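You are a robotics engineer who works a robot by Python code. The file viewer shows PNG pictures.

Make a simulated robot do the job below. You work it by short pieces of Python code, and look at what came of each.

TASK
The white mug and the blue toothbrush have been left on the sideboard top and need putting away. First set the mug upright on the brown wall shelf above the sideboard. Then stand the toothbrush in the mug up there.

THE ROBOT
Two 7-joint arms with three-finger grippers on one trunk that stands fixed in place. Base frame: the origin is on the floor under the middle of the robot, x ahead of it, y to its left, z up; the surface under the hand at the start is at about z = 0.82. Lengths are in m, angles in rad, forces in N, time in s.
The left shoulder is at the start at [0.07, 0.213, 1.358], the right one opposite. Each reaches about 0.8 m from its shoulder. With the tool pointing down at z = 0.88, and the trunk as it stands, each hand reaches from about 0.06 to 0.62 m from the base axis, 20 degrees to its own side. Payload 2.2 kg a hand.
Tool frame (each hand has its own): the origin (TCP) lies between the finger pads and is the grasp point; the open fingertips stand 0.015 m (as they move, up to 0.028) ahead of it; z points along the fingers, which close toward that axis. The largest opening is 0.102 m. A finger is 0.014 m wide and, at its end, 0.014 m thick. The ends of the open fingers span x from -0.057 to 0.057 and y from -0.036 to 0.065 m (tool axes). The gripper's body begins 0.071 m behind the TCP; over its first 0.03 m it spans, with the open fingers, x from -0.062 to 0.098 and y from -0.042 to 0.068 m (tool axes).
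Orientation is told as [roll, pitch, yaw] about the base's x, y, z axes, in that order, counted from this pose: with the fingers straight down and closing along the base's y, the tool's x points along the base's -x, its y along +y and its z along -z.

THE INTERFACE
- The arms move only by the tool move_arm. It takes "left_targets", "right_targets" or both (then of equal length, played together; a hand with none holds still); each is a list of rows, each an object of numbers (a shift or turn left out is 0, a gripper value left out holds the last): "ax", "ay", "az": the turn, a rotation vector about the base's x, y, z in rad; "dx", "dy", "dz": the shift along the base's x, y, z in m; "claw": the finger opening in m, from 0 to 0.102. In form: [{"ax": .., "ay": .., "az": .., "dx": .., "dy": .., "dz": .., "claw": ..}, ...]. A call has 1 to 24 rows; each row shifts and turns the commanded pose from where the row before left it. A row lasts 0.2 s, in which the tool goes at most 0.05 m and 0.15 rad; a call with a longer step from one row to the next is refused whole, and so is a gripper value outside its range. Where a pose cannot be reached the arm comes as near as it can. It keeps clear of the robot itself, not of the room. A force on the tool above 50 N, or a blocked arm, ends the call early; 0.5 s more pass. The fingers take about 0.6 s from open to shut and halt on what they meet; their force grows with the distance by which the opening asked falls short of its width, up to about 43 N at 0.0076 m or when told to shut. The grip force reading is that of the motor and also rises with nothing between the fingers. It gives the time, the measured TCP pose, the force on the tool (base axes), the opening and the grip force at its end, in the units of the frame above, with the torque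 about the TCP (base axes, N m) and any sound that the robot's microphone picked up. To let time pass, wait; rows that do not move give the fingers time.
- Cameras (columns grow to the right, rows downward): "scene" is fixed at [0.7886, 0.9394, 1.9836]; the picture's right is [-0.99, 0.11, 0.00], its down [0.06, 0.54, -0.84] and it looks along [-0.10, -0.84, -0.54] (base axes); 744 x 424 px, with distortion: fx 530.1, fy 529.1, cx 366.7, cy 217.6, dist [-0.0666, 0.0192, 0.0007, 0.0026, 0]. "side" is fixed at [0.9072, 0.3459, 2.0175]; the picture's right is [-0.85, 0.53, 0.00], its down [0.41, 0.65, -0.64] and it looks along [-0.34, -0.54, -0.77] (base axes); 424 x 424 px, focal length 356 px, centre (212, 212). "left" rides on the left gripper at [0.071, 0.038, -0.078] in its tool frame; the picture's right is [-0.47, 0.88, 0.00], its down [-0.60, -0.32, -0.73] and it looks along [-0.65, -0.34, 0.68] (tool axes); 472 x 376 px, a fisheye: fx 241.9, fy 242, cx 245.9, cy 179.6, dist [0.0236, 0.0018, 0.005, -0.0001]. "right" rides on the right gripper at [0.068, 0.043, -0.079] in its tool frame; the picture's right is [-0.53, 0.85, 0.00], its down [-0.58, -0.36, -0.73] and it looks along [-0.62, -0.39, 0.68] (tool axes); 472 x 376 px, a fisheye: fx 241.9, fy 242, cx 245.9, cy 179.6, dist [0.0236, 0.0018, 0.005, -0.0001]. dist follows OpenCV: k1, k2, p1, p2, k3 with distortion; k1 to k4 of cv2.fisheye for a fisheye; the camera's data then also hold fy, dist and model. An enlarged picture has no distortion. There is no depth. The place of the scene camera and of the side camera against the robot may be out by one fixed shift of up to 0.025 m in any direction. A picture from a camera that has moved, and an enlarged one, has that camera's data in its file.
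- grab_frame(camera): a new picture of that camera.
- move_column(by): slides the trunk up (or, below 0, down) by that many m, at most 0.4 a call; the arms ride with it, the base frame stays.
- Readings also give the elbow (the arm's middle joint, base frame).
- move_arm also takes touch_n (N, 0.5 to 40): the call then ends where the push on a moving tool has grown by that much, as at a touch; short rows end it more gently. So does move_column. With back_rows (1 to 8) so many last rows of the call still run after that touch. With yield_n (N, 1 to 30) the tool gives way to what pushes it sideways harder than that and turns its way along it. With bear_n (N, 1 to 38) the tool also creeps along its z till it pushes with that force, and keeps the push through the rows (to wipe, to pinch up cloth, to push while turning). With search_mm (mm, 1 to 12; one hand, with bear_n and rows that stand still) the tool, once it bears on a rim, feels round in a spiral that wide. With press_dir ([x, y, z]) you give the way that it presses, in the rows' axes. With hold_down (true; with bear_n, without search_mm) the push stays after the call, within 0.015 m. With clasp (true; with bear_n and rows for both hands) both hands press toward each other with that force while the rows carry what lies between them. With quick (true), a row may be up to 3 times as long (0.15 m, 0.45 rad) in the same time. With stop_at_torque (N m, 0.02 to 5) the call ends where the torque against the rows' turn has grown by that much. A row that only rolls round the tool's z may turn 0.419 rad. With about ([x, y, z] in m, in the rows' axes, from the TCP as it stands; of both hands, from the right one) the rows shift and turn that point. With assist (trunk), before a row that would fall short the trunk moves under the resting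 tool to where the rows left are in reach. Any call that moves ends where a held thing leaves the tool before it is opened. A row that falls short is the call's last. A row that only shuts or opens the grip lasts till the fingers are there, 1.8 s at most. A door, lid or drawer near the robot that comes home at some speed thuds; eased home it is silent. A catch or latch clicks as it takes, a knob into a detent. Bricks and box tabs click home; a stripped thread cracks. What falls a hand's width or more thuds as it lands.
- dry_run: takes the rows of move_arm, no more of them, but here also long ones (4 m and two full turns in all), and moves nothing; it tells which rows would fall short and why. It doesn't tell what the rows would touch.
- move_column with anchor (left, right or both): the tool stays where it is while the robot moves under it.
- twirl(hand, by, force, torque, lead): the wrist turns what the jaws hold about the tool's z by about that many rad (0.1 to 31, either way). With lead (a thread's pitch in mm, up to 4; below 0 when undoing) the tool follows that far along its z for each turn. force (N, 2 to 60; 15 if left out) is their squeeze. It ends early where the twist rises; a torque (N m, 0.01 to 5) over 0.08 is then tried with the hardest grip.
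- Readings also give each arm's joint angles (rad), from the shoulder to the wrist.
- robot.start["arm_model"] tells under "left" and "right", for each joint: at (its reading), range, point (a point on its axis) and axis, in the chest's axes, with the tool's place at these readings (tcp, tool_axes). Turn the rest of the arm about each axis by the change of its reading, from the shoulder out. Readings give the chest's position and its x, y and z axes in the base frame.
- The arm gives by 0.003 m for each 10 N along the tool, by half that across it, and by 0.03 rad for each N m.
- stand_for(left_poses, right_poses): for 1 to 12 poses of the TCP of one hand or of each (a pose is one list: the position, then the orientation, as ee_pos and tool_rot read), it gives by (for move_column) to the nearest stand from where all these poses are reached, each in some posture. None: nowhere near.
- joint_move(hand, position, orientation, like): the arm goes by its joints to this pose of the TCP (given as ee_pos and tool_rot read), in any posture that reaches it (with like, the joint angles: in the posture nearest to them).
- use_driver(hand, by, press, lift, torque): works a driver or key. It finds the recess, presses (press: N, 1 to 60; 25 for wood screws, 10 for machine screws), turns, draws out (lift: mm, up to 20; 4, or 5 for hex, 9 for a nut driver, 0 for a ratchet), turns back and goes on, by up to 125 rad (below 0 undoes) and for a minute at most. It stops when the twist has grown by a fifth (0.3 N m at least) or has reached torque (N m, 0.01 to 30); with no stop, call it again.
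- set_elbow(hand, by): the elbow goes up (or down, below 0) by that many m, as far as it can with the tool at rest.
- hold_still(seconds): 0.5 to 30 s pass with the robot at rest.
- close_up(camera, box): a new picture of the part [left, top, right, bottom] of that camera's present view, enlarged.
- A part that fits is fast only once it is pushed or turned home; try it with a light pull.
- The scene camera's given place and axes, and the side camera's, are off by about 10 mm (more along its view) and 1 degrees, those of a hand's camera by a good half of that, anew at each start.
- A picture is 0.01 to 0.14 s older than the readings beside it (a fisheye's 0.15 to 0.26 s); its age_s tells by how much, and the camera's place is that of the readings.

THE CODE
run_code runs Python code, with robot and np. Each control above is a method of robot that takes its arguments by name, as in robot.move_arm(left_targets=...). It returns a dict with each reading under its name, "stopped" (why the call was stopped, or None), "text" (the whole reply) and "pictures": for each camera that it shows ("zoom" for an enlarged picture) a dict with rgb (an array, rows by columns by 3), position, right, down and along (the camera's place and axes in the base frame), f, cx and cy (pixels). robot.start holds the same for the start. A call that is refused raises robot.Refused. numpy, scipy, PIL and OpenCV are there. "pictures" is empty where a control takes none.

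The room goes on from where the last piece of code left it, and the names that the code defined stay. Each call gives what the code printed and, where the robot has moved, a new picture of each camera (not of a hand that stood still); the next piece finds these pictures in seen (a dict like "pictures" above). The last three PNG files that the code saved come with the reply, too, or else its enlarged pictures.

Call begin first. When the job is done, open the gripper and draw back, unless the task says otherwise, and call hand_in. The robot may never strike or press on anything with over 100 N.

Request:
begin()

```text
The code runs in /workdir/runs/start0.
time: 0.0
left_ee_pos: [0.3402, 0.0825, 1.5659]
left_tool_rot: [-0.001, -0.001, -0.001]
left_wrist_force: [0.3, 0.3, 0.1]
left_torque: [0.02, 0.01, 0.05]
left_finger_gap: 0.1
left_gripper_force: 0.0
left_joint angles: [2.82, 0.243, -2.04, 1.157, -0.438, 2.011, -2.262]
left_elbow: [0.1781, 0.2597, 1.6369]
right_ee_pos: [0.3074, -0.2767, 1.4702]
right_tool_rot: [0.001, 0.0, 0.0]
right_wrist_force: [0.1, 0.1, -0.3]
right_torque: [0.01, 0.0, -0.01]
right_finger_gap: 0.0997
right_gripper_force: 0.1
right_joint angles: [0.009, 2.328, 0.674, 1.791, -0.63, 1.874, -2.492]
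right_elbow: [0.0929, -0.4196, 1.5759]
trunk travel left (down, up): [-0.895, 0.045]
chest position: [0.0004, -0.0008, 1.3585]
chest axes: [[1.0, 0.0004, 0.0], [-0.0004, 1.0, 0.0], [0.0, 0.0, 1.0]]
at 0 s; pictures: scene, right, left, side
```

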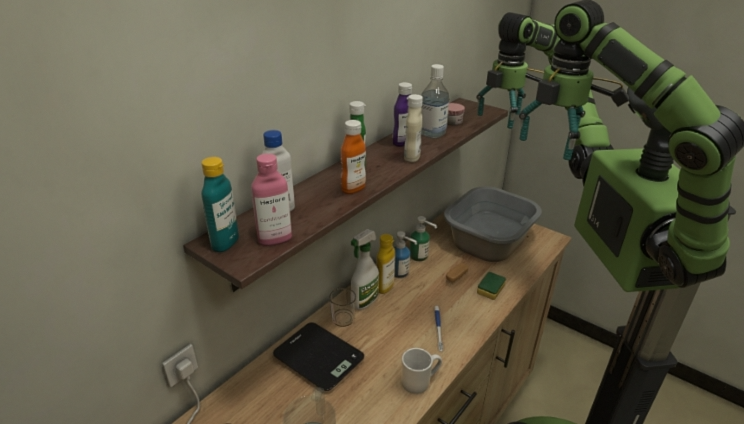

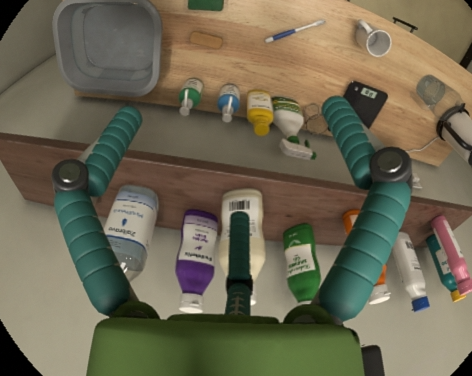

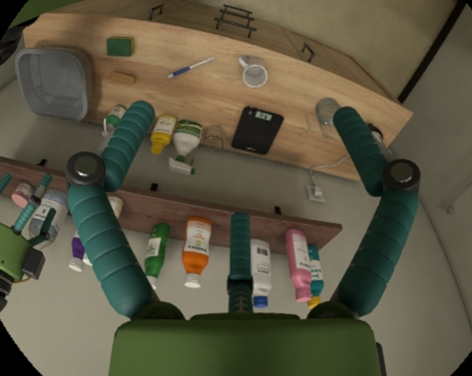

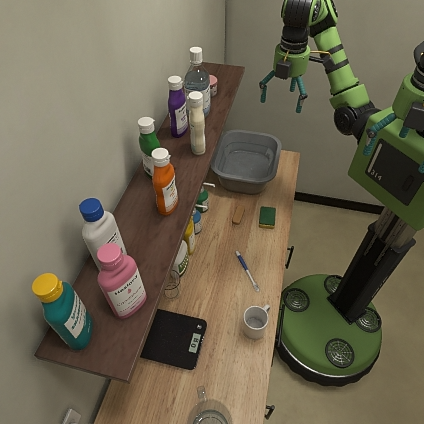

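```python
import json
s=robot.start
for k,v in s.items():
    if k not in('pictures','text'): print(k,v)
for k,v in s['pictures'].items():
    print(k,{a:(b if a!='rgb' else b.shape) for a,b in v.items()})
import os; print(os.listdir('.'))
```

```text
stopped None
time 0.0
left_ee_pos [0.3402, 0.0825, 1.5659]
left_tool_rot [-0.001, -0.001, -0.001]
left_wrist_force [0.3, 0.3, 0.1]
left_torque [0.02, 0.01, 0.05]
left_finger_gap 0.1
left_gripper_force 0.0
left_joint angles [2.82, 0.243, -2.04, 1.157, -0.438, 2.011, -2.262]
left_elbow [0.1781, 0.2597, 1.6369]
right_ee_pos [0.3074, -0.2767, 1.4702]
right_tool_rot [0.001, 0.0, 0.0]
right_wrist_force [0.1, 0.1, -0.3]
right_torque [0.01, 0.0, -0.01]
right_finger_gap 0.0997
right_gripper_force 0.1
right_joint angles [0.009, 2.328, 0.674, 1.791, -0.63, 1.874, -2.492]
right_elbow [0.0929, -0.4196, 1.5759]
trunk travel left (down, up) [-0.895, 0.045]
chest position [0.0004, -0.0008, 1.3585]
chest axes [[1.0, 0.0004, 0.0], [-0.0004, 1.0, 0.0], [0.0, 0.0, 1.0]]
arm_model {'left': {'at': [2.82045, 0.2419, -2.03959, 1.15698, -0.4386, 2.00992, -2.2623], 'range': [[-1.15192, 2.96706], [-0.40143, 2.56563], [-2.56563, 2.56563], [0.03491, 2.51327], [-2.86234, 2.86234], [-2.00713, 2.00713], [-3.00197, 3.00197]], 'point': [[0.07, 0.1462, 0.0], [0.07, 0.2133, 0.0], [0.0977, 0.235, 0.0834], [0.1767, 0.2607, 0.2796], [0.2304, 0.2149, 0.341], [0.3398, 0.083, 0.4216], [0.3398, 0.083, 0.3666]], 'axis': [[0.0, -1.0, 0.0], [-0.9489, 0.0, 0.3156], [-0.3064, -0.2396, -0.9213], [0.8123, 0.4387, -0.3843], [-0.5775, 0.6967, -0.4255], [0.7699, 0.6382, 0.0], [-0.0003, 0.0003, 1.0]], 'slides': [False, False, False, False, False, False, False], 'tcp': [0.3398, 0.083, 0.2081], 'tool_axes': [[-1.0, -0.0006, -0.0003], [-0.0006, 1.0, -0.0003], [0.0003, -0.0003, -1.0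]]}, 'right': {'at': [0.00855, 2.32914, 0.67405, 1.79018, -0.62971, 1.87448, -2.49268], 'range': [[-1.15192, 2.96706], [-0.40143, 2.56563], [-2.56563, 2.56563], [0.03491, 2.51327], [-2.86234, 2.86234], [-2.00713, 2.00713], [-3.00197, 3.00197]], 'point': [[0.07, -0.1462, 0.0], [0.07, -0.2133, 0.0], [0.0695, -0.279, 0.0622], [0.0906, -0.4199, 0.2206], [0.163, -0.3862, 0.2694], [0.3069, -0.277, 0.326], [0.3069, -0.277, 0.271]], 'axis': [[0.0, -1.0, 0.0], [-1.0, 0.0, -0.0085], [-0.0059, -0.726, 0.6877], [-0.6289, 0.5373, 0.5619], [0.7601, 0.577, 0.299], [-0.6046, 0.7965, -0.0001], [0.0001, -0.0001, -1.0]], 'slides': [False, False, False, False, False, False, False], 'tcp': [0.3069, -0.277, 0.1125], 'tool_axes': [[-1.0, -0.0004, -0.0001], [-0.0004, 1.0, -0.0001], [0.0001, -0.0001, -1.0]]}}
scene {'position': array([0.7886, 0.9394, 1.9836]), 'right': array([-0.9935,  0.1141,  0.    ]), 'down': array([ 0.0618,  0.538 , -0.8407]), 'along': array([-0.0959, -0.8352, -0.5415]), 'f': 530.1, 'cx': 366.7, 'cy': 217.6, 'fy': 529.1, 'dist': array([-0.0666,  0.0192,  0.0007,  0.0026,  0.    ]), 'model': 'radial', 'age_s': 0.07, 'rgb': (424, 744, 3)}
right {'position': array([ 0.2388, -0.2345,  1.5471]), 'right': array([5.328e-01, 8.462e-01, 7.000e-04]), 'down': array([ 0.5779, -0.3646,  0.7301]), 'along': array([ 0.6181, -0.3886, -0.6833]), 'f': 241.9, 'cx': 245.9, 'cy': 179.6, 'fy': 242.0, 'dist': array([ 0.0236,  0.0018,  0.005 , -0.0001]), 'model': 'fisheye', 'age_s': 0.158, 'rgb': (376, 472, 3)}
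left {'position': array([0.2684, 0.1219, 1.6441]), 'right': array([4.645e-01, 8.855e-01, 4.000e-04]), 'down': array([ 0.605 , -0.3176,  0.7301]), 'along': array([ 0.6467, -0.339 , -0.6833]), 'f': 241.9, 'cx': 245.9, 'cy': 179.6, 'fy': 242.0, 'dist': array([ 0.0236,  0.0018,  0.005 , -0.0001]), 'model': 'fisheye', 'age_s': 0.235, 'rgb': (376, 472, 3)}
side {'position': array([0.9072, 0.3459, 2.0175]), 'right': array([-0.8501,  0.5266,  0.    ]), 'down': array([ 0.4055,  0.6546, -0.638 ]), 'along': array([-0.336 , -0.5424, -0.77  ]), 'f': 355.6, 'cx': 212.0, 'cy': 212.0, 'age_s': 0.095, 'rgb': (424, 424, 3)}
['now.json', '.link', '.new', '.mark', '.shown', 'printed.txt', 'pics']
at 0 s; pictures: none, as the robot has not moved
```

```python
z1=robot.close_up(camera='scene',box=[370,290,490,410])
z2=robot.close_up(camera='side',box=[210,240,310,350])
z3=robot.close_up(camera='scene',box=[180,90,420,300])
print(z1['text'])
print({a:(b if a!='rgb' else b.shape) for a,b in z1['pictures']['zoom'].items()})
```

```text
3.47 times; it has an f, cx and cy of its own
{'position': array([0.7886, 0.9394, 1.9836]), 'right': array([-0.9935,  0.1141,  0.    ]), 'down': array([ 0.0618,  0.538 , -0.8407]), 'along': array([-0.0959, -0.8352, -0.5415]), 'f': 1838.4, 'cx': 150.9, 'cy': -251.8, 'age_s': 0.07, 'rgb': (423, 744, 3)}
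at 0 s; pictures: 002_zoom.png, 003_zoom.png, 004_zoom.png
```

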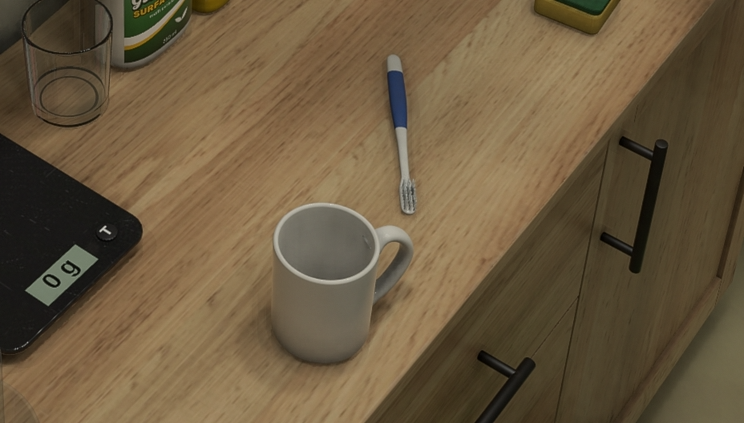

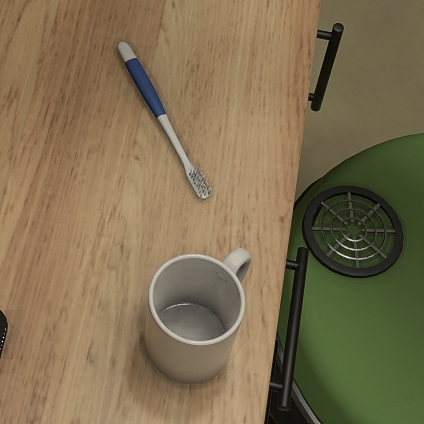

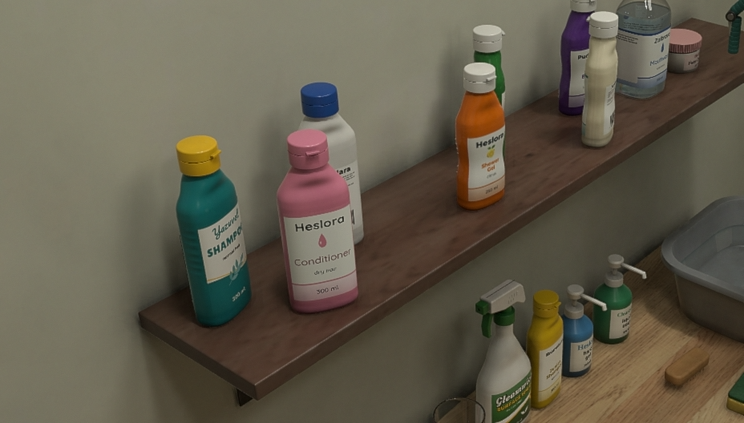

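```python
import cv2, numpy as np
from PIL import Image
from scipy.spatial.transform import Rotation as Rot
np.set_printoptions(precision=4,suppress=True)
def camR(c): return np.array([c['right'],c['down'],c['along']],float)
def ray(c,u,v):
    K=np.array([[c['f'],0,c['cx']],[0,c.get('fy',c['f']),c['cy']],[0,0,1]],float)
    p=np.array([[[u,v]]],float)
    m=c.get('model')
    if m=='fisheye':
        x=(u-c['cx'])/c['f'];y=(v-c['cy'])/c.get('fy',c['f']);rd=np.hypot(x,y);k=c['dist'];th=rd
        for i in range(20):
            th=rd/(1+k[0]*th**2+k[1]*th**4+k[2]*th**6+k[3]*th**8)
        d=np.array([np.sin(th)*x/max(rd,1e-9),np.sin(th)*y/max(rd,1e-9),np.cos(th)])
    elif m=='radial':
        q=cv2.undistortPoints(p,K,np.array(c['dist'],float))[0,0]; d=np.array([q[0],q[1],1])
    else:
        d=np.array([(u-c['cx'])/c['f'],(v-c['cy'])/c['f'],1])
    d=camR(c).T@d
    return np.array(c['position'],float),d/np.linalg.norm(d)
def proj(c,P):
    P=np.atleast_2d(np.array(P,float)); q=(P-np.array(c['position']))@camR(c).T
    m=c.get('model');fy=c.get('fy',c['f'])
    if m=='fisheye':
        r=np.hypot(q[:,0],q[:,1]);th=np.arctan2(r,q[:,2]);k=c['dist']
        rd=th*(1+k[0]*th**2+k[1]*th**4+k[2]*th**6+k[3]*th**8)
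        return np.c_[c['cx']+c['f']*rd*q[:,0]/r,c['cy']+fy*rd*q[:,1]/r]
    if m=='radial':
        K=np.array([[c['f'],0,c['cx']],[0,fy,c['cy']],[0,0,1]],float)
        return cv2.projectPoints(q,np.zeros(3),np.zeros(3),K,np.array(c['dist'],float))[0][:,0]
    return np.c_[c['cx']+c['f']*q[:,0]/q[:,2],c['cy']+fy*q[:,1]/q[:,2]]
def onz(c,u,v,z):
    o,d=ray(c,u,v); return o+d*(z-o[2])/d[2]
def tri(*obs):
    A=np.zeros((3,3));b=np.zeros(3);R=[]
    for c,u,v in obs:
        o,d=ray(c,u,v);M=np.eye(3)-np.outer(d,d);A+=M;b+=M@o;R.append((o,M))
    P=np.linalg.solve(A,b)
    return P,[round(float(np.linalg.norm(M@(P-o))),4) for o,M in R]
def show(c,name,box=None,s=3,pts=None,lines=None):
    im=c['rgb']
    if box is None: box=[0,0,im.shape[1],im.shape[0]]
    l,t,r,b=box
    im=cv2.resize(np.ascontiguousarray(im[t:b,l:r]),None,fx=s,fy=s,interpolation=cv2.INTER_CUBIC)
    f=lambda p:(int(round((p[0]-l+.5)*s)),int(round((p[1]-t+.5)*s)))
    if pts is not None:
        for p in proj(c,pts): cv2.circle(im,f(p),2,(255,0,0),-1)
    if lines is not None:
        for L in lines:
            pp=proj(c,L)
            for a,b_ in zip(pp[:-1],pp[1:]): cv2.line(im,f(a),f(b_),(255,255,0),1)
    Image.fromarray(im).save(name)
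S=robot.start['pictures']
Z1=z1['pictures']['zoom'];Z2=z2['pictures']['zoom'];Z3=z3['pictures']['zoom']
print('mug rim c',tri((Z1,324,243),(Z2,196,299)))
print('brush tail',tri((Z1,394,57),(Z2,122,43)))
print('brush head',tri((Z1,409,212),(Z2,205,197)))
print('shelf corner front left',tri((Z3,254,387),(S['side'],129,379)))
print('shelf corner back left',tri((Z3,139,313),(S['side'],35,355)))
print('shelf corner front right',tri((S['scene'],509,112),(S['side'],244,67)))
show(S['left'],'a.png');show(S['right'],'b.png');show(S['side'],'c.png')
```

```text
mug rim c (array([0.5571, 0.0353, 0.9633]), [0.0019, 0.0019])
brush tail (array([ 0.4363, -0.2395,  0.8821]), [0.0023, 0.0023])
brush head (array([ 0.4644, -0.0636,  0.8788]), [0.0019, 0.0019])
shelf corner front left (array([0.9436, 0.1104, 1.3126]), [0.0017, 0.0017])
shelf corner back left (array([ 1.078 , -0.023 ,  1.3177]), [0.0002, 0.0002])
shelf corner front right (array([ 0.1088, -0.7075,  1.3119]), [0.0009, 0.0009])
at 0 s; pictures: a.png, b.png, c.png
```

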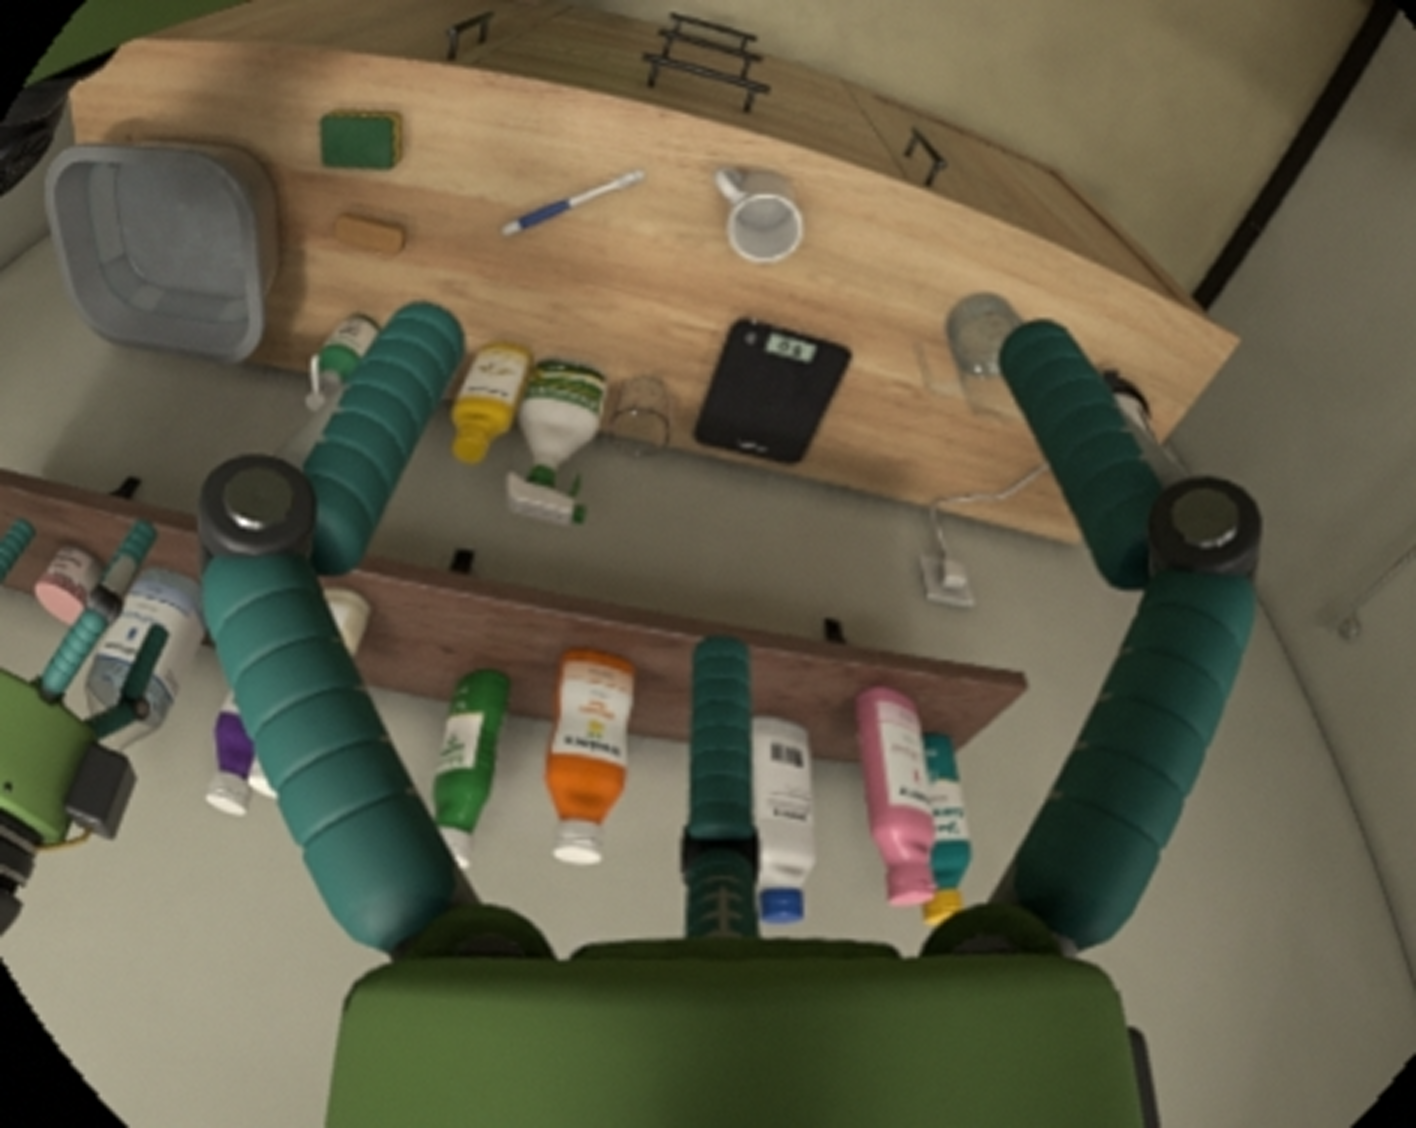

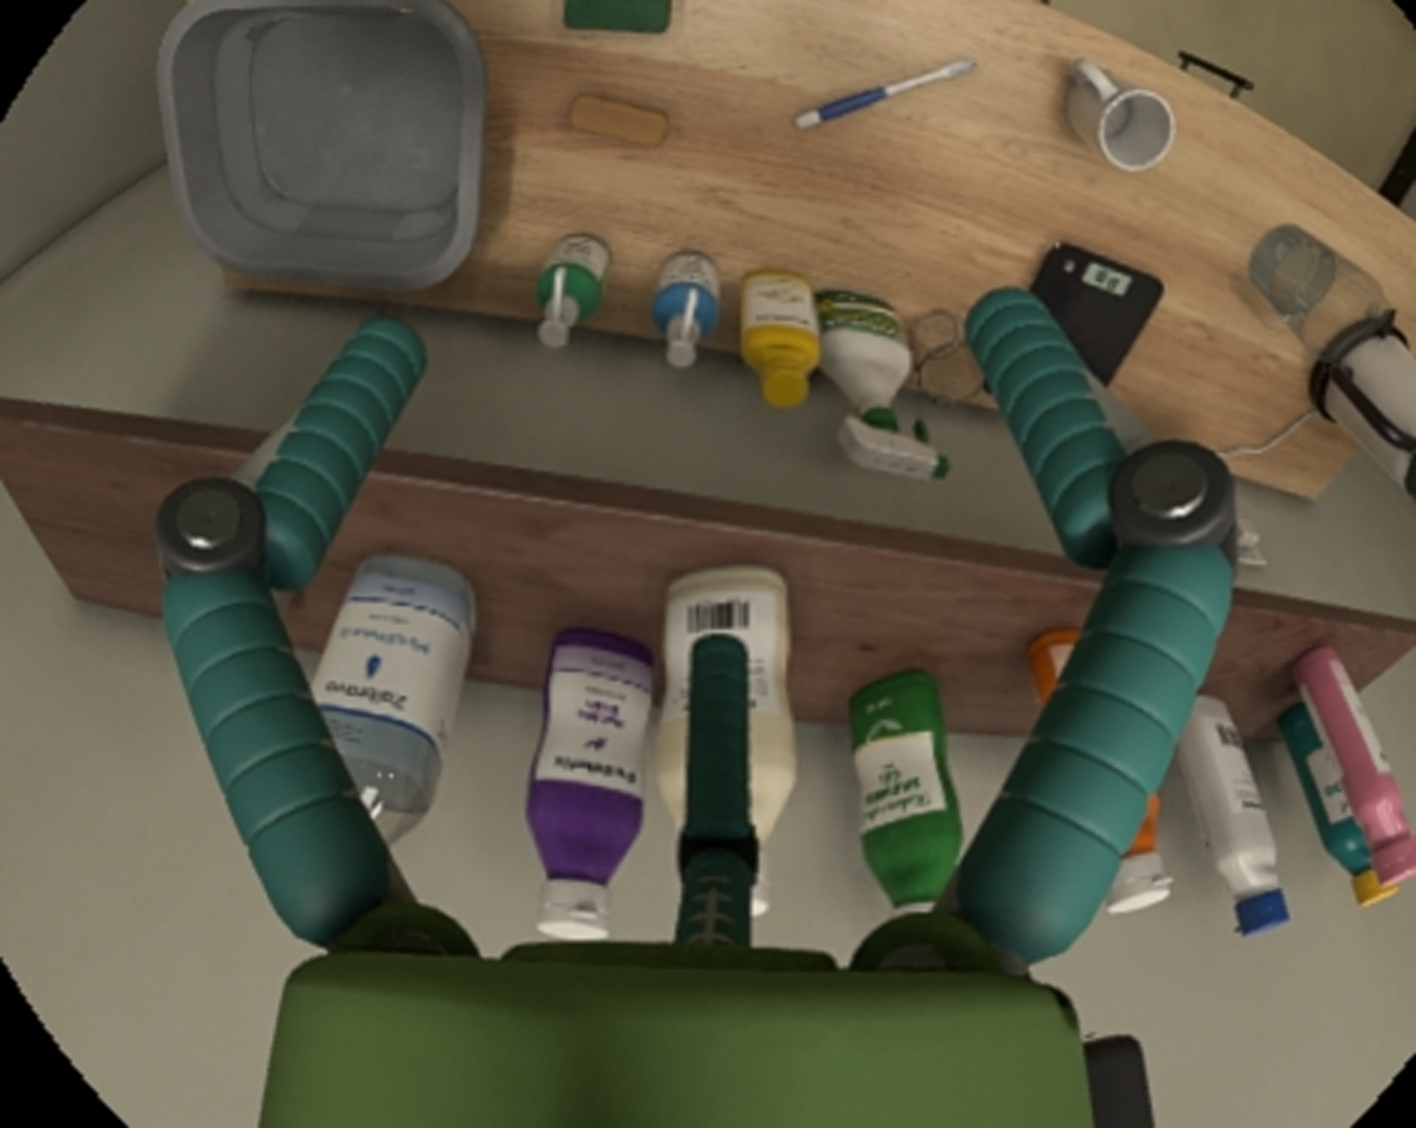

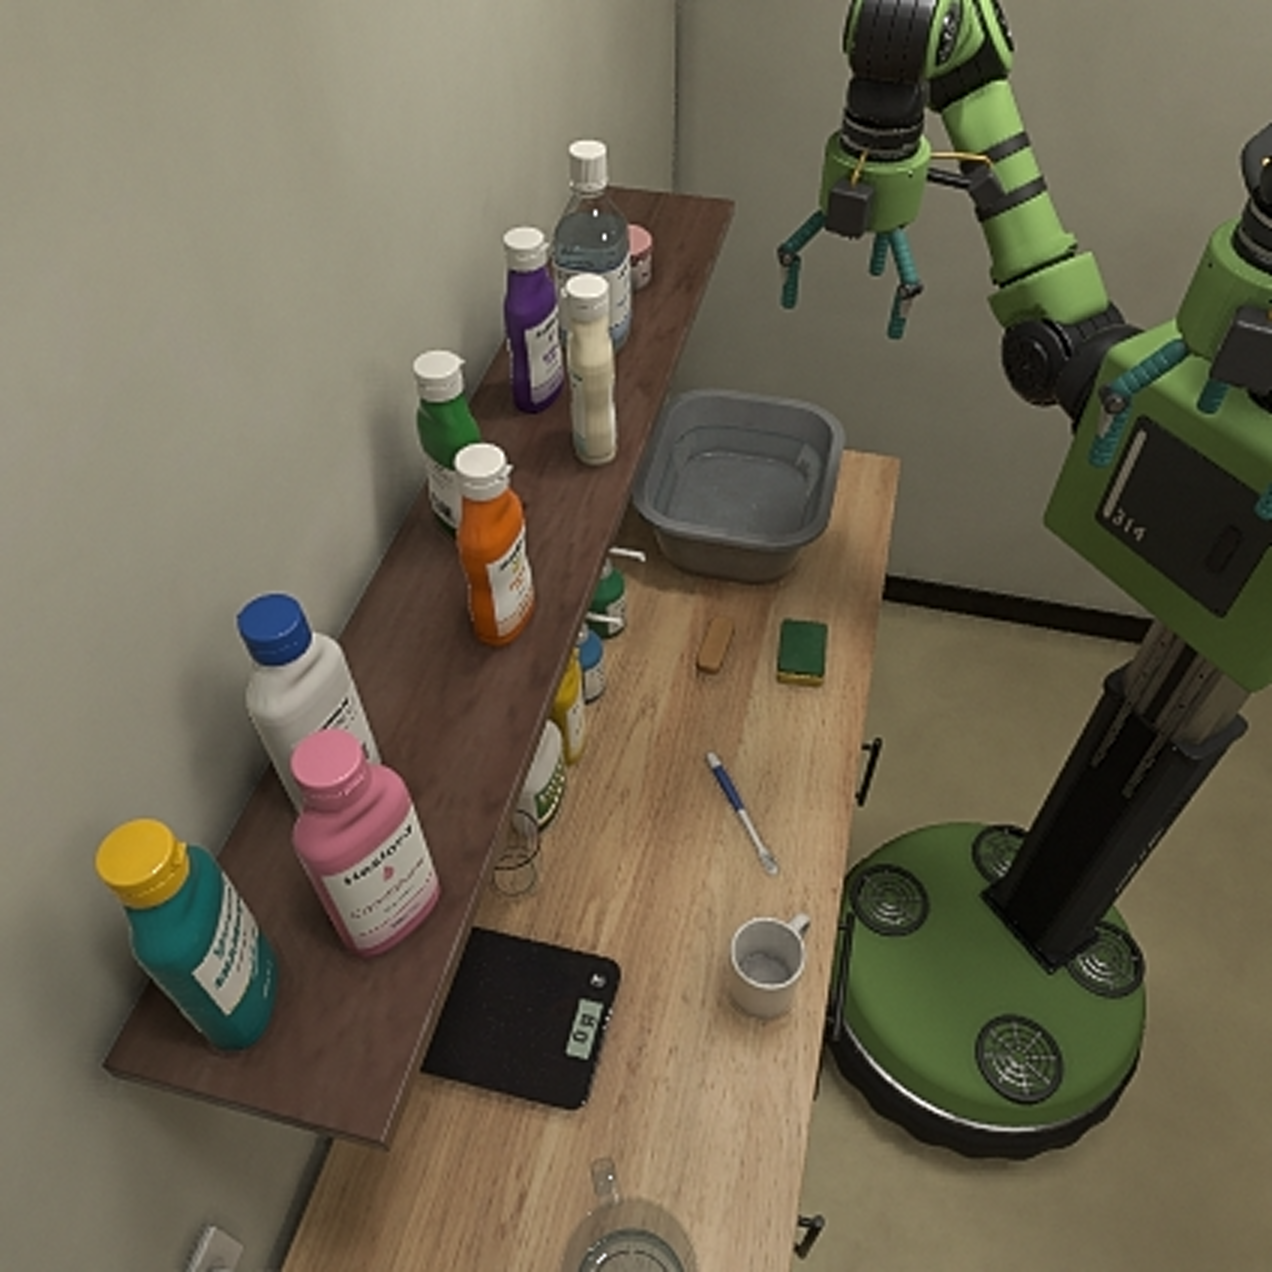

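```python
L0=S['left'];R0=S['right']
g=lambda x,y,s=3,l=0,t=0:(x/s-.5+l,y/s-.5+t)
print('mug rim',tri((L0,*g(765,227)),(R0,*g(1136,129))))
print('tail',tri((L0,*g(503,231)),(R0,*g(796,123))))
print('head',tri((L0,*g(645,175)),(R0,*g(975,65))))
print('blue cap',tri((L0,*g(782,912)),(R0,*g(1263,918))))
print('orange cap',tri((L0,*g(578,852)),(R0,*g(1140,898))))
print('pink cap',tri((L0,*g(910,893)),(R0,*g(1395,868))))
print('yellow cap',tri((L0,*g(945,913)),(R0,*g(1378,892))))
print('scale T',tri((L0,*g(750,338)),(R0,*g(1069,267))))
zl=robot.close_up(camera='left',box=[150,30,290,130])['pictures']['zoom']
zr=robot.close_up(camera='right',box=[255,0,405,110])['pictures']['zoom']
zl2=robot.close_up(camera='left',box=[130,180,360,330])['pictures']['zoom']
for z in (zl,zr,zl2): print({a:(b if a!='rgb' else b.shape) for a,b in z.items()})
```

```text
mug rim (array([0.5498, 0.0053, 0.9003]), [0.0012, 0.0012])
tail (array([ 0.4255, -0.2854,  0.8197]), [0.0015, 0.0015])
head (array([ 0.4576, -0.1005,  0.8111]), [0.0015, 0.0015])
blue cap (array([ 0.8928, -0.1606,  1.4734]), [0.0011, 0.0011])
orange cap (array([ 0.7015, -0.2489,  1.4604]), [0.0003, 0.0003])
pink cap (array([ 0.9041, -0.0408,  1.4727]), [0.0007, 0.0007])
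yellow cap (array([ 1.0078, -0.0337,  1.4746]), [0.0007, 0.0007])
scale T (array([ 0.7063, -0.092 ,  0.8306]), [0.0008, 0.0008])
{'position': array([0.2684, 0.1219, 1.6441]), 'right': array([0.4645, 0.8855, 0.0004]), 'down': array([ 0.605 , -0.3176,  0.7301]), 'along': array([ 0.6467, -0.339 , -0.6833]), 'f': 686.5, 'cx': 327.8, 'cy': 563.2, 'age_s': 0.235, 'rgb': (472, 472, 3)}
{'position': array([ 0.2388, -0.2345,  1.5471]), 'right': array([0.5328, 0.8462, 0.0007]), 'down': array([ 0.5779, -0.3646,  0.7301]), 'along': array([ 0.6181, -0.3886, -0.6833]), 'f': 513.4, 'cx': -20.2, 'cy': 589.2, 'age_s': 0.158, 'rgb': (472, 472, 3)}
{'position': array([0.2684, 0.1219, 1.6441]), 'right': array([0.4645, 0.8855, 0.0004]), 'down': array([ 0.605 , -0.3176,  0.7301]), 'along': array([ 0.6467, -0.339 , -0.6833]), 'f': 400.2, 'cx': 237.9, 'cy': 81.0, 'age_s': 0.235, 'rgb': (472, 472, 3)}
at 0 s; pictures: 005_zoom.png, 006_zoom.png, 007_zoom.png
```

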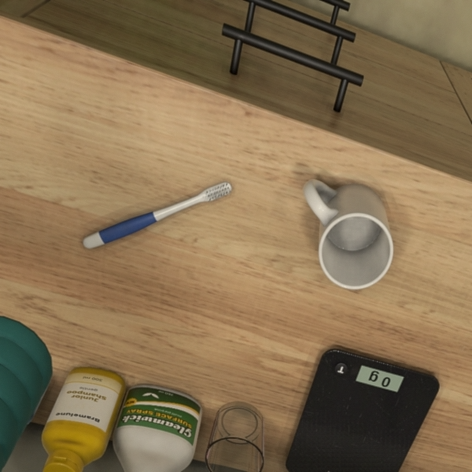

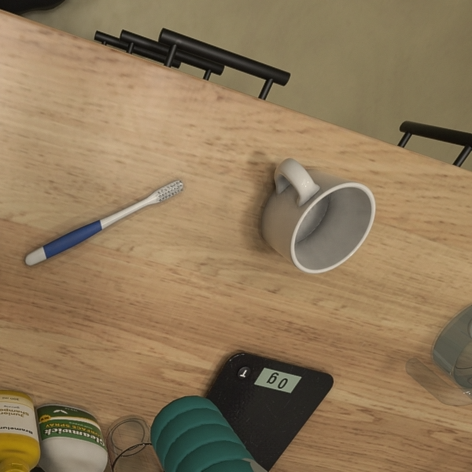

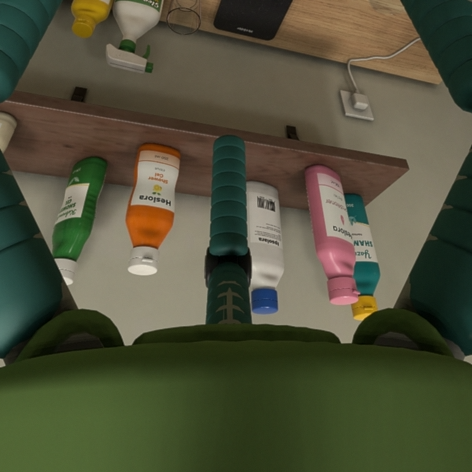

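```python
z4=robot.close_up(camera='scene',box=[330,50,530,200])['pictures']['zoom']
z5=robot.close_up(camera='side',box=[110,40,280,220])['pictures']['zoom']
z6=robot.close_up(camera='right',box=[90,150,400,320])['pictures']['zoom']
```

```text
at 0 s; pictures: 008_zoom.png, 009_zoom.png, 010_zoom.png
```

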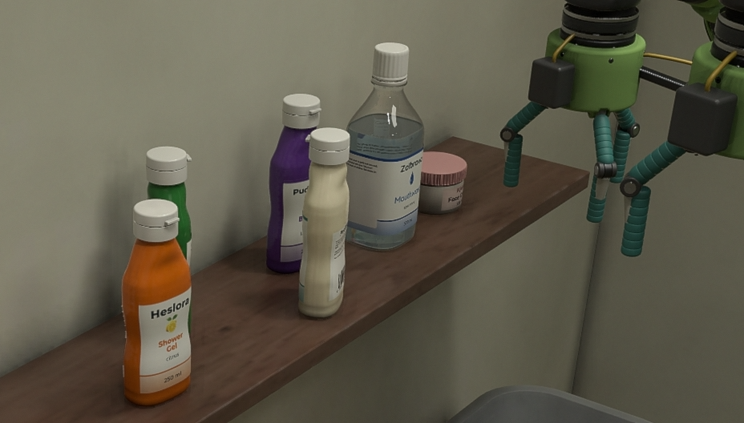

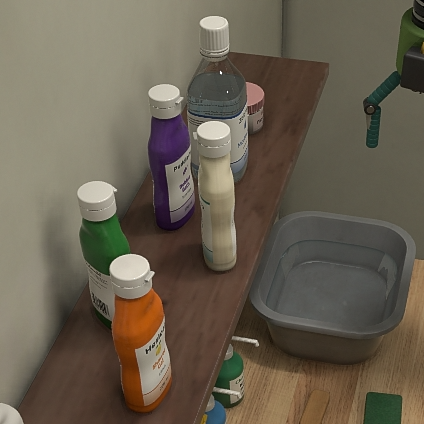

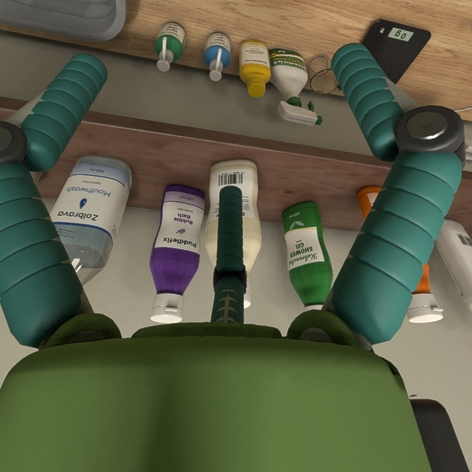

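```python
from scipy.optimize import least_squares
OBS=[] # (camname, camdict, u, v, id, sigma_px)
def add(name,c,d,sig=1.0,s=None,l=0,t=0):
    for k,(u,v) in d.items():
        if s: u,v=g(u,v,s,l,t)
        OBS.append((name,c,u,v,k,sig))
add('scene',Z1,{'mug':(324,243),'tail':(394,56),'head':(409,212),'T':(106,232),'blue1':(395,71),'blue2':(401,127)},1.5)
add('side',Z2,{'mug':(196,299),'tail':(122,43),'head':(205,197),'blue1':(130,59),'blue2':(161,116)},1.5)
add('left',zl,{'mug':(356,251),'tail':(84,243),'head':(231,187),'T':(342,369),'blue1':(101,238),'blue2':(155,216)},1.5)
add('right',zr,{'mug':(333,227),'tail':(26,261),'head':(184,184),'T':(244,372),'blue1':(45,252),'blue2':(101,224)},1.5)
add('scene',Z3,{'FL':(254,387),'BL':(139,313),'yellow':(197,144),'pink':(307,137),'bluecap':(319,90),'orange':(479,69),'green':(487,31),'cream':(603,17)},1.5)
add('scene',z4,{'FR':(589,172),'BR':(453,136),'orange':(155,208),'green':(166,154),'cream':(329,135),'purple':(301,100),'water':(391,48),'jar':(440,162)},1.5)
add('side',z5,{'FR':(329,63),'orange':(129,266),'green':(95,192),'cream':(213,131),'purple':(164,93),'water':(214,22)},1.2)
add('side',S['side'],{'FL':(387,1142),'BL':(105,1067),'yellow':(137,854),'pink':(327,757),'bluecap':(271,619),'T':(598,980),'SFR':(900,458)},0.7,s=3)
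add('left',zl2,{'FL':(409,167),'orange':(142,269),'bluecap':(264,309),'pink':(344,299),'yellow':(366,315)},1.5)
add('left',L0,{'purple':(226,803),'jar':(60,600)},1.0,s=3)
add('right',R0,{'purple':(572,930),'orange':(1141,901),'bluecap':(1264,924),'yellow':(1379,895),'BR':(76,598)},1.0,s=3)
add('scene',S['scene'],{'SFR':(572,237)},1.0)
def corr(c,x,shift=np.zeros(3)):
    c=dict(c);R=camR(c)
    c['position']=np.array(c['position'])+R.T@x[:3]+shift
    R2=Rot.from_rotvec(x[3:6]).as_matrix()@R
    c['right'],c['down'],c['along']=R2
    return c
CAMS=['scene','side','left','right']
def BA(zpri={},x0=None):
    ids=sorted(set(o[4] for o in OBS)); ids=[i for i in ids if sum(o[4]==i for o in OBS)>=2]
    P0=np.array([tri(*[(o[1],o[2],o[3]) for o in OBS if o[4]==i])[0] for i in ids])
    ob=[o for o in OBS if o[4] in ids]
    groups={}
    for o in ob: groups.setdefault(id(o[1]),[]).append(o)
    def res(x):
        P=x[27:].reshape(-1,3);r=[]
        for G in groups.values():
            n=G[0][0];k=CAMS.index(n)
            c=corr(G[0][1],x[6*k:6*k+6],x[24:27] if k<2 else np.zeros(3))
            uv=proj(c,P[[ids.index(o[4]) for o in G]])
            r.append(((uv-np.array([[o[2],o[3]] for o in G]))/np.array([[o[5]] for o in G])).ravel())
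        for k in range(4):
            f=1 if k<2 else .55
            r.append(x[6*k:6*k+3]/(np.array([.006,.006,.012])*f));r.append(x[6*k+3:6*k+6]/(.011*f))
        r.append(x[24:27]/.012)
        for i,(z,sg) in zpri.items(): r.append([(P[ids.index(i),2]-z)/sg])
        return np.concatenate(r)
    sol=least_squares(res,np.r_[np.zeros(27),P0.ravel()],loss='soft_l1',x_scale=.01)
    x=sol.x
    cal={n:(x[6*k:6*k+6],x[24:27] if k<2 else np.zeros(3)) for k,n in enumerate(CAMS)}
    return cal,dict(zip(ids,x[27:].reshape(-1,3))),sol
CAL,PT,sol=BA({'tail':(.826,.01)})
C=lambda n,c:corr(c,*CAL[n])
for k,v in CAL.items():print(k,v)
print('cost',sol.cost,np.abs(sol.fun).max())
ea=PT['FL']-PT['FR'];ea[2]=0;ea/=np.linalg.norm(ea);en=np.array([ea[1],-ea[0],0])
print(ea,en)
for k,v in PT.items():print(k,v,'a,n',round(v@ea,3),round(v@en,3))
```

```text
scene (array([-0.0009,  0.0017, -0.0015,  0.0007,  0.0011,  0.0085]), array([ 0.002 ,  0.0022, -0.0181]))
side (array([ 0.0002,  0.0002,  0.0069, -0.0067,  0.0139,  0.0044]), array([ 0.002 ,  0.0022, -0.0181]))
left (array([-0.0017,  0.0004, -0.0018, -0.0007,  0.0003, -0.0071]), array([0., 0., 0.]))
right (array([ 0.0014,  0.0005, -0.0025,  0.0022, -0.0002, -0.0013]), array([0., 0., 0.]))
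cost 9.79013504193884 1.50474176895702
[0.7073 0.7069 0.    ] [ 0.7069 -0.7073  0.    ]
BL [ 1.0898 -0.0395  1.2795] a,n 0.743 0.798
BR [ 0.2455 -0.8783  1.2867] a,n -0.447 0.795
FL [0.9502 0.0991 1.2776] a,n 0.742 0.602
FR [ 0.1059 -0.7448  1.2844] a,n -0.452 0.602
SFR [-0.18   -0.6201  0.8098] a,n -0.566 0.311
T [ 0.7083 -0.0877  0.8337] a,n 0.439 0.563
blue1 [ 0.4314 -0.2595  0.8228] a,n 0.122 0.488
blue2 [ 0.4417 -0.19    0.8217] a,n 0.178 0.447
bluecap [ 0.8798 -0.1599  1.4837] a,n 0.509 0.735
cream [ 0.51   -0.4077  1.467 ] a,n 0.072 0.649
green [ 0.6711 -0.3741  1.4659] a,n 0.21 0.739
head [ 0.4565 -0.0962  0.8199] a,n 0.255 0.391
jar [ 0.3207 -0.6688  1.3332] a,n -0.246 0.7
mug [0.5511 0.0084 0.9079] a,n 0.396 0.384
orange [ 0.6927 -0.2466  1.4666] a,n 0.316 0.664
pink [ 0.8866 -0.0391  1.4855] a,n 0.599 0.654
purple [ 0.519  -0.5123  1.4666] a,n 0.005 0.729
tail [ 0.427  -0.2824  0.82  ] a,n 0.102 0.502
water [ 0.4135 -0.5744  1.4996] a,n -0.114 0.699
yellow [ 0.9959 -0.0352  1.4838] a,n 0.679 0.729
at 0 s; pictures: none, as the robot has not moved
```

```python
AN=lambda a,n,z: a*ea+n*en+np.array([0,0,z])
print('handle',tri((C('scene',Z1),409,243),(C('side',Z2),244,252),(C('left',zl),308,186),(C('right',zr),286,163)))
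for yaw in (-2.5,-2,-1.5,-1,-.5,0,.5,1,1.5,2):
    out=[]
    for P in ([0.551,0.008,0.88],AN(-.355,.665,1.37),AN(-.355,.665,1.39),AN(-.355,.68,1.37),AN(.19,.65,1.37)):
        r=robot.stand_for(right_poses=[list(map(float,P))+[0,0,yaw]])
        out.append(r.get('by'))
    print(yaw,out)
print(r)
```

```text
handle (array([ 0.4797, -0.0133,  0.8759]), [0.0002, 0.0015, 0.0022, 0.0012])
-2.5 [-0.2, None, None, None, None]
-2 [-0.2, None, None, None, None]
-1.5 [-0.2, None, None, None, None]
-1 [-0.2, None, None, None, None]
-0.5 [-0.2, None, None, None, None]
0 [-0.2, None, None, None, None]
0.5 [-0.2, None, None, None, None]
1 [-0.2, None, None, None, None]
1.5 [-0.2, None, None, None, None]
2 [-0.2, None, None, None, None]
{'stopped': None, 'text': 'by: None', 'by': None, 'pictures': {}}
at 0 s; pictures: scene, side
```

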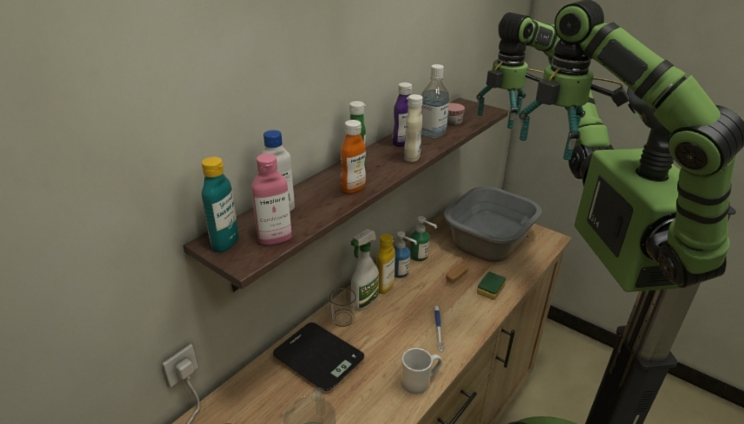

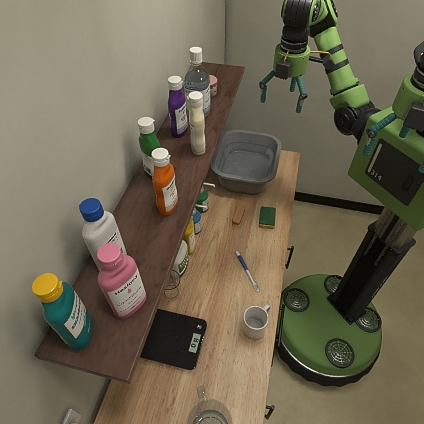

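```python
AM=robot.start['arm_model']
def FK(side,q,chest=np.array([0,0,1.3585]),full=False):
    m=AM[side];R=np.eye(3);t=np.zeros(3);pts=[]
    for i in range(7):
        p=np.array(m['point'][i]);ax=np.array(m['axis'][i]);ax=ax/np.linalg.norm(ax)
        pts.append(R@p+t+chest)
        Ri=Rot.from_rotvec(ax*(q[i]-m['at'][i])).as_matrix()
        t=t+R@(p-Ri@p);R=R@Ri
    P=R@np.array(m['tcp'])+t+chest;T=R@np.array(m['tool_axes']).T
    return (P,T,pts) if full else (P,T)
T0=np.diag([-1.,1,-1])
def rpy2T(r): return Rot.from_euler('xyz',r).as_matrix()@T0
def T2rpy(T): return Rot.from_matrix(T@T0).as_euler('xyz')
def IK(side,P,T,q0,cz=1.3585,margin=0.03,w=1e-3):
    rg=np.array(AM[side]['range']);lo=rg[:,0]+margin;hi=rg[:,1]-margin
    q0=np.clip(q0,lo+1e-4,hi-1e-4)
    def f(q):
        p,t=FK(side,q,np.array([0,0,cz]))
        return np.r_[p-P,.2*Rot.from_matrix(t@T.T).as_rotvec(),w*(q-q0)]
    s=least_squares(f,q0,bounds=(lo,hi))
    return s.x,np.linalg.norm(s.fun[:3]),np.linalg.norm(s.fun[3:6])/.2
qR=np.array(robot.start['right_joint angles']);qL=np.array(robot.start['left_joint angles'])
print(FK('right',qR,full=True))
P=AN(-.355,.665,1.37)
d=P-np.array(robot.start['right_ee_pos'])
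r=robot.dry_run(right_targets=[dict(dx=d[0],dy=d[1],dz=d[2])]);print(r['text'])
for P in (AN(-.355,.665,1.37),AN(-.355,.68,1.39),AN(.19,.65,1.37)):
  u=P-np.array([.07,-.213,0]);u[2]=0;u/=np.linalg.norm(u)
  for tilt in (0,5,10,15,20,30):
    Rt=Rot.from_rotvec(np.cross([0,0,-1],u)*np.radians(tilt)).as_matrix()
    q,e1,e2=IK('right',P,Rt@rpy2T([0,0,-.7]),qR,1.40)
    print(P,tilt,q,round(e1,4),round(e2,4))
```

```text
(array([ 0.3069, -0.2771,  1.4709]), array([[-1.    , -0.0001,  0.0006],
       [-0.0001,  1.    ,  0.0006],
       [-0.0006,  0.0006, -1.    ]]), [array([ 0.07  , -0.1462,  1.3585]), array([ 0.07  , -0.2133,  1.3585]), array([ 0.0695, -0.2791,  1.4206]), array([ 0.0905, -0.4202,  1.5789]), array([ 0.1629, -0.3865,  1.6277]), array([ 0.3067, -0.2772,  1.6844]), array([ 0.3068, -0.2772,  1.6294])])
right hand would fall short: row 1 (row 1: joint 6, 7 at its end (1 is at the shoulder); short by 0.268 m and 0.0 rad; another posture of the arm reaches the last pose; with assist the robot looks for a place from which the rows are in reach)
[ 0.219  -0.7213  1.37  ] 0 [ 0.8189  1.8895 -0.5283  1.1278 -1.5703  1.882  -2.972 ] 0.0233 0.1534
[ 0.219  -0.7213  1.37  ] 5 [ 0.8556  1.9283 -0.5961  1.193  -1.5702  1.8108 -2.972 ] 0.0176 0.1237
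[ 0.219  -0.7213  1.37  ] 10 [ 0.8858  1.9706 -0.6591  1.2597 -1.57    1.7345 -2.972 ] 0.0124 0.0924
[ 0.219  -0.7213  1.37  ] 15 [ 0.9093  2.0168 -0.7178  1.3271 -1.5696  1.6519 -2.972 ] 0.0075 0.0597
[ 0.219  -0.7213  1.37  ] 20 [ 0.9249  2.067  -0.7729  1.3944 -1.5681  1.5616 -2.972 ] 0.003 0.0255
[ 0.219  -0.7213  1.37  ] 30 [ 0.6003  2.3589 -0.9218  1.5755 -1.3125  1.0556 -2.9226] 0.0 0.0001
[ 0.2296 -0.7319  1.39  ] 0 [ 0.638   1.8907 -0.3483  1.0597 -1.5706  1.8777 -2.972 ] 0.0288 0.1862
[ 0.2296 -0.7319  1.39  ] 5 [ 0.6897  1.9235 -0.4298  1.1212 -1.5705  1.8103 -2.972 ] 0.0227 0.1557
[ 0.2296 -0.7319  1.39  ] 10 [ 0.7356  1.9599 -0.5064  1.1846 -1.5704  1.7384 -2.972 ] 0.0169 0.1235
[ 0.2296 -0.7319  1.39  ] 15 [ 0.7753  1.9999 -0.5785  1.2493 -1.5702  1.6611 -2.972 ] 0.0116 0.0899
[ 0.2296 -0.7319  1.39  ] 20 [ 0.8082  2.0438 -0.6461  1.3147 -1.5698  1.5775 -2.972 ] 0.0067 0.055
[ 0.2296 -0.7319  1.39  ] 30 [ 0.578   2.3108 -0.8356  1.4663 -1.3076  1.1338 -2.9709] 0.0 0.0001
[ 0.5939 -0.3254  1.37  ] 0 [-1.1219  2.5356  1.3071  0.8532 -1.2971  1.7718 -2.2104] 0.0075 0.0388
[ 0.5939 -0.3254  1.37  ] 5 [-1.0846  2.5356  1.2353  0.8896 -1.2729  1.7048 -2.1958] 0.0001 0.0004
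[ 0.5939 -0.3254  1.37  ] 10 [-0.8891  2.5354  0.8612  1.0545 -1.0486  1.468  -2.1751] 0.0 0.0001
[ 0.5939 -0.3254  1.37  ] 15 [-0.7704  2.5354  0.687   1.1963 -0.9883  1.2968 -2.1405] 0.0 0.0
[ 0.5939 -0.3254  1.37  ] 20 [-0.679   2.5352  0.5732  1.3227 -0.9857  1.148  -2.0927] 0.0 0.0
[ 0.5939 -0.3254  1.37  ] 30 [-0.5653  2.4965  0.4826  1.543  -1.1482  0.9301 -1.9193] 0.0 0.0001
at 0 s; pictures: scene, side
```

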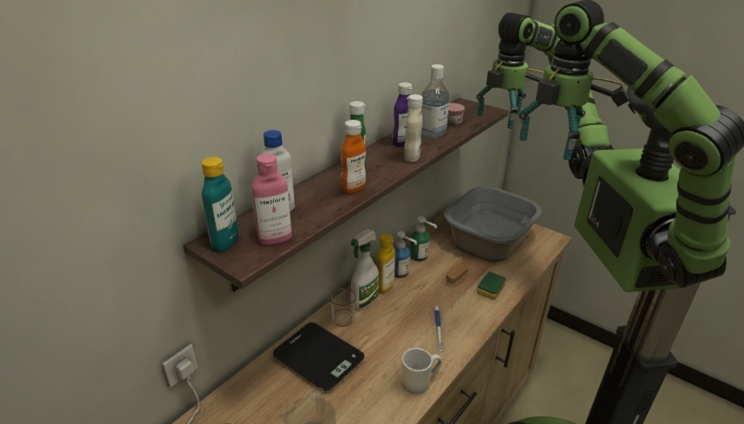

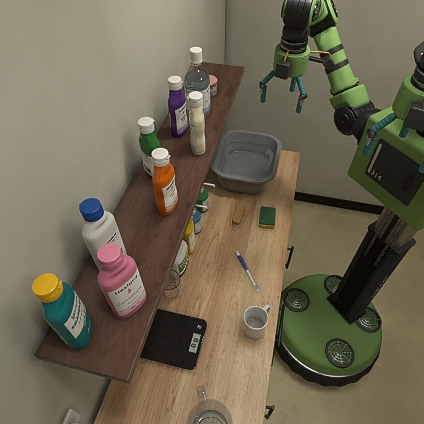

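```python
rng=np.random.default_rng(0)
rg=np.array(AM['right']['range'])
def IKall(side,P,T,cz,n=12,margin=.03):
    out=[]
    for i in range(n):
        q,e1,e2=IK(side,P,T,rng.uniform(rg[:,0],rg[:,1]),cz,margin,w=1e-4)
        out.append((e1+.2*e2,q))
    out.sort(key=lambda o:o[0]);return out
import time
t0=time.time()
for P in (AN(-.355,.665,1.36),AN(-.355,.68,1.39)):
  for yaw in (0,1.5,3,-1.5):
    o=IKall('right',P,rpy2T([0,0,yaw]),1.40,n=6)
    print(P,yaw,[(round(e,4),q.round(2).tolist()) for e,q in o[:3]])
print(time.time()-t0)
```

```text
[ 0.219  -0.7213  1.36  ] 0 [(np.float64(0.0), [0.42, 1.78, -0.04, 0.79, -1.71, 1.98, 2.29]), (np.float64(0.0), [0.31, 1.93, -0.34, 0.79, -1.31, 1.81, 2.28]), (np.float64(0.0), [2.14, 0.8, 1.24, 0.79, -1.91, -1.77, -1.69])]
[ 0.219  -0.7213  1.36  ] 1.5 [(np.float64(0.0), [-0.49, 2.36, -1.33, 0.79, -2.83, -1.49, -2.91]), (np.float64(0.0), [0.42, 1.78, -0.04, 0.79, 1.43, -1.98, -2.35]), (np.float64(0.0), [-0.03, 2.19, -0.8, 0.79, -0.58, 1.55, 0.59])]
[ 0.219  -0.7213  1.36  ] 3 [(np.float64(0.0), [1.87, 0.89, 0.95, 0.79, 1.71, 1.98, -1.58]), (np.float64(0.0059), [2.94, 0.91, 2.21, 0.73, 2.83, -1.54, 2.12]), (np.float64(0.0059), [2.94, 0.91, 2.21, 0.73, 2.83, -1.54, 2.12])]
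[ 0.219  -0.7213  1.36  ] -1.5 [(np.float64(0.0), [1.9, 0.88, 0.97, 0.79, 1.66, 1.96, 2.92]), (np.float64(0.0), [0.42, 1.78, -0.04, 0.79, 1.43, -1.98, 0.65]), (np.float64(0.0), [2.21, 0.79, 1.33, 0.79, 1.09, 1.71, 2.97])]
[ 0.2296 -0.7319  1.39  ] 0 [(np.float64(0.0), [-0.25, 1.93, 0.37, 0.41, -1.53, 1.93, 2.1]), (np.float64(0.0), [-0.28, 1.9, 0.54, 0.41, -1.67, 1.96, 2.1]), (np.float64(0.0), [2.36, 0.92, 1.31, 0.41, 1.02, 1.82, 1.68])]
[ 0.2296 -0.7319  1.39  ] 1.5 [(np.float64(0.0), [2.84, 1.02, 2.53, 0.41, 2.61, -1.75, -2.66]), (np.float64(0.0335), [1.98, 0.82, 0.98, 0.86, -1.57, -1.91, 2.97]), (np.float64(0.0335), [1.98, 0.82, 0.98, 0.86, -1.57, -1.91, 2.97])]
[ 0.2296 -0.7319  1.39  ] 3 [(np.float64(0.0), [-0.54, 2.22, -1.28, 0.41, 0.3, 1.73, -1.2]), (np.float64(0.0), [2.23, 0.96, 0.99, 0.41, 1.44, 1.91, -1.36]), (np.float64(0.0), [2.79, 0.99, 2.35, 0.41, 2.83, -1.73, 2.08])]
[ 0.2296 -0.7319  1.39  ] -1.5 [(np.float64(0.0), [2.83, 1.25, -2.48, 0.41, 1.39, -1.98, 0.45]), (np.float64(0.0), [-0.56, 2.22, -1.33, 0.41, -2.78, -1.73, 0.15]), (np.float64(0.0), [-0.32, 2.14, -0.7, 0.41, 2.71, -1.74, 0.32])]
8.0062255859375
at 0 s; pictures: none, as the robot has not moved
```

```python
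ST=dict(robot.start)
def upd(r):
    for k,v in r.items():
        if k not in('pictures','text'): ST[k]=v
    return r
def pose(side): return np.array(ST[side+'_ee_pos'],float),rpy2T(ST[side+'_tool_rot'])
def brief(r,side='right'):
    print('t',r.get('time'),'stop:',r.get('stopped'),'| pos',r.get(side+'_ee_pos'),'rot',r.get(side+'_tool_rot'),'F',r.get(side+'_wrist_force'),'M',r.get(side+'_torque'),'gap',r.get(side+'_finger_gap'),'gf',r.get(side+'_gripper_force'),'\n  q',r.get(side+'_joint angles'),'elb',r.get(side+'_elbow'),'chest',r.get('chest position'))
    for l in r['text'].split('\n'):
        if any(w in l.lower() for w in('sound','heard','short','thud','click','microph')): print('  !!',l)
def mkrows(P0,Ta,P1,Tb,v=.03,w=.1,claw=None,ease=True,rv=None):
    d=np.array(P1,float)-P0
    if rv is None: rv=Rot.from_matrix(Tb@Ta.T).as_rotvec()
    n=max(1,int(np.ceil(max(np.linalg.norm(d)/v,np.linalg.norm(rv)/w))))
    wt=np.ones(n)
    if ease and n>=2: wt=np.r_[.35,.7,np.ones(max(n-2,0)),.7,.35]
    wt=wt/wt.sum();rows=[]
    for k in wt:
        r=dict(dx=float(d[0]*k),dy=float(d[1]*k),dz=float(d[2]*k),ax=float(rv[0]*k),ay=float(rv[1]*k),az=float(rv[2]*k))
        if claw is not None:r['claw']=claw
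        rows.append(r)
    return rows
def go(side,P=None,T=None,v=.03,w=.1,claw=None,dry=True,rv=None,**kw):
    P0,Ta=pose(side)
    rows=mkrows(P0,Ta,P0 if P is None else P,Ta if T is None else T,v,w,claw,rv=rv)
    for i in range(0,len(rows),24):
        ch=rows[i:i+24]
        if dry:
            t=robot.dry_run(**{side+'_targets':ch})['text']
            if 'would fall short' in t: print('DRY:',t);return None
        r=upd(robot.move_arm(**{side+'_targets':ch},**kw))
        if r['stopped']: break
    brief(r,side);return r
def dry(side,way):
    P0,Ta=pose(side);rows=[]
    for P,T in way:
        d=np.array(P,float)-P0;rv=Rot.from_matrix(T@Ta.T).as_rotvec()
        rows.append(dict(dx=float(d[0]),dy=float(d[1]),dz=float(d[2]),ax=float(rv[0]),ay=float(rv[1]),az=float(rv[2])));P0=np.array(P,float);Ta=T
    print(robot.dry_run(**{side+'_targets':rows})['text'])
Y=lambda deg:rpy2T([0,0,np.radians(deg)])
zr_=PT['mug'][2]
print('diam',np.linalg.norm(onz(C('side',Z2),148,299,zr_)-onz(C('side',Z2),245,299,zr_)),np.linalg.norm(onz(C('left',zl),319,251,zr_)-onz(C('left',zl),394,251,zr_)))
dry('left',[([.30,.36,1.45],Y(30))])
```

```text
diam 0.08018718589917163 0.07938311919205732
left hand would fall short: row 1 (row 1: joint 1, 6 at its end (1 is at the shoulder); short by 0.087 m and 0.14 rad; another posture of the arm reaches the last pose; with assist the robot looks for a place from which the rows are in reach)
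at 0 s; pictures: scene, side
```

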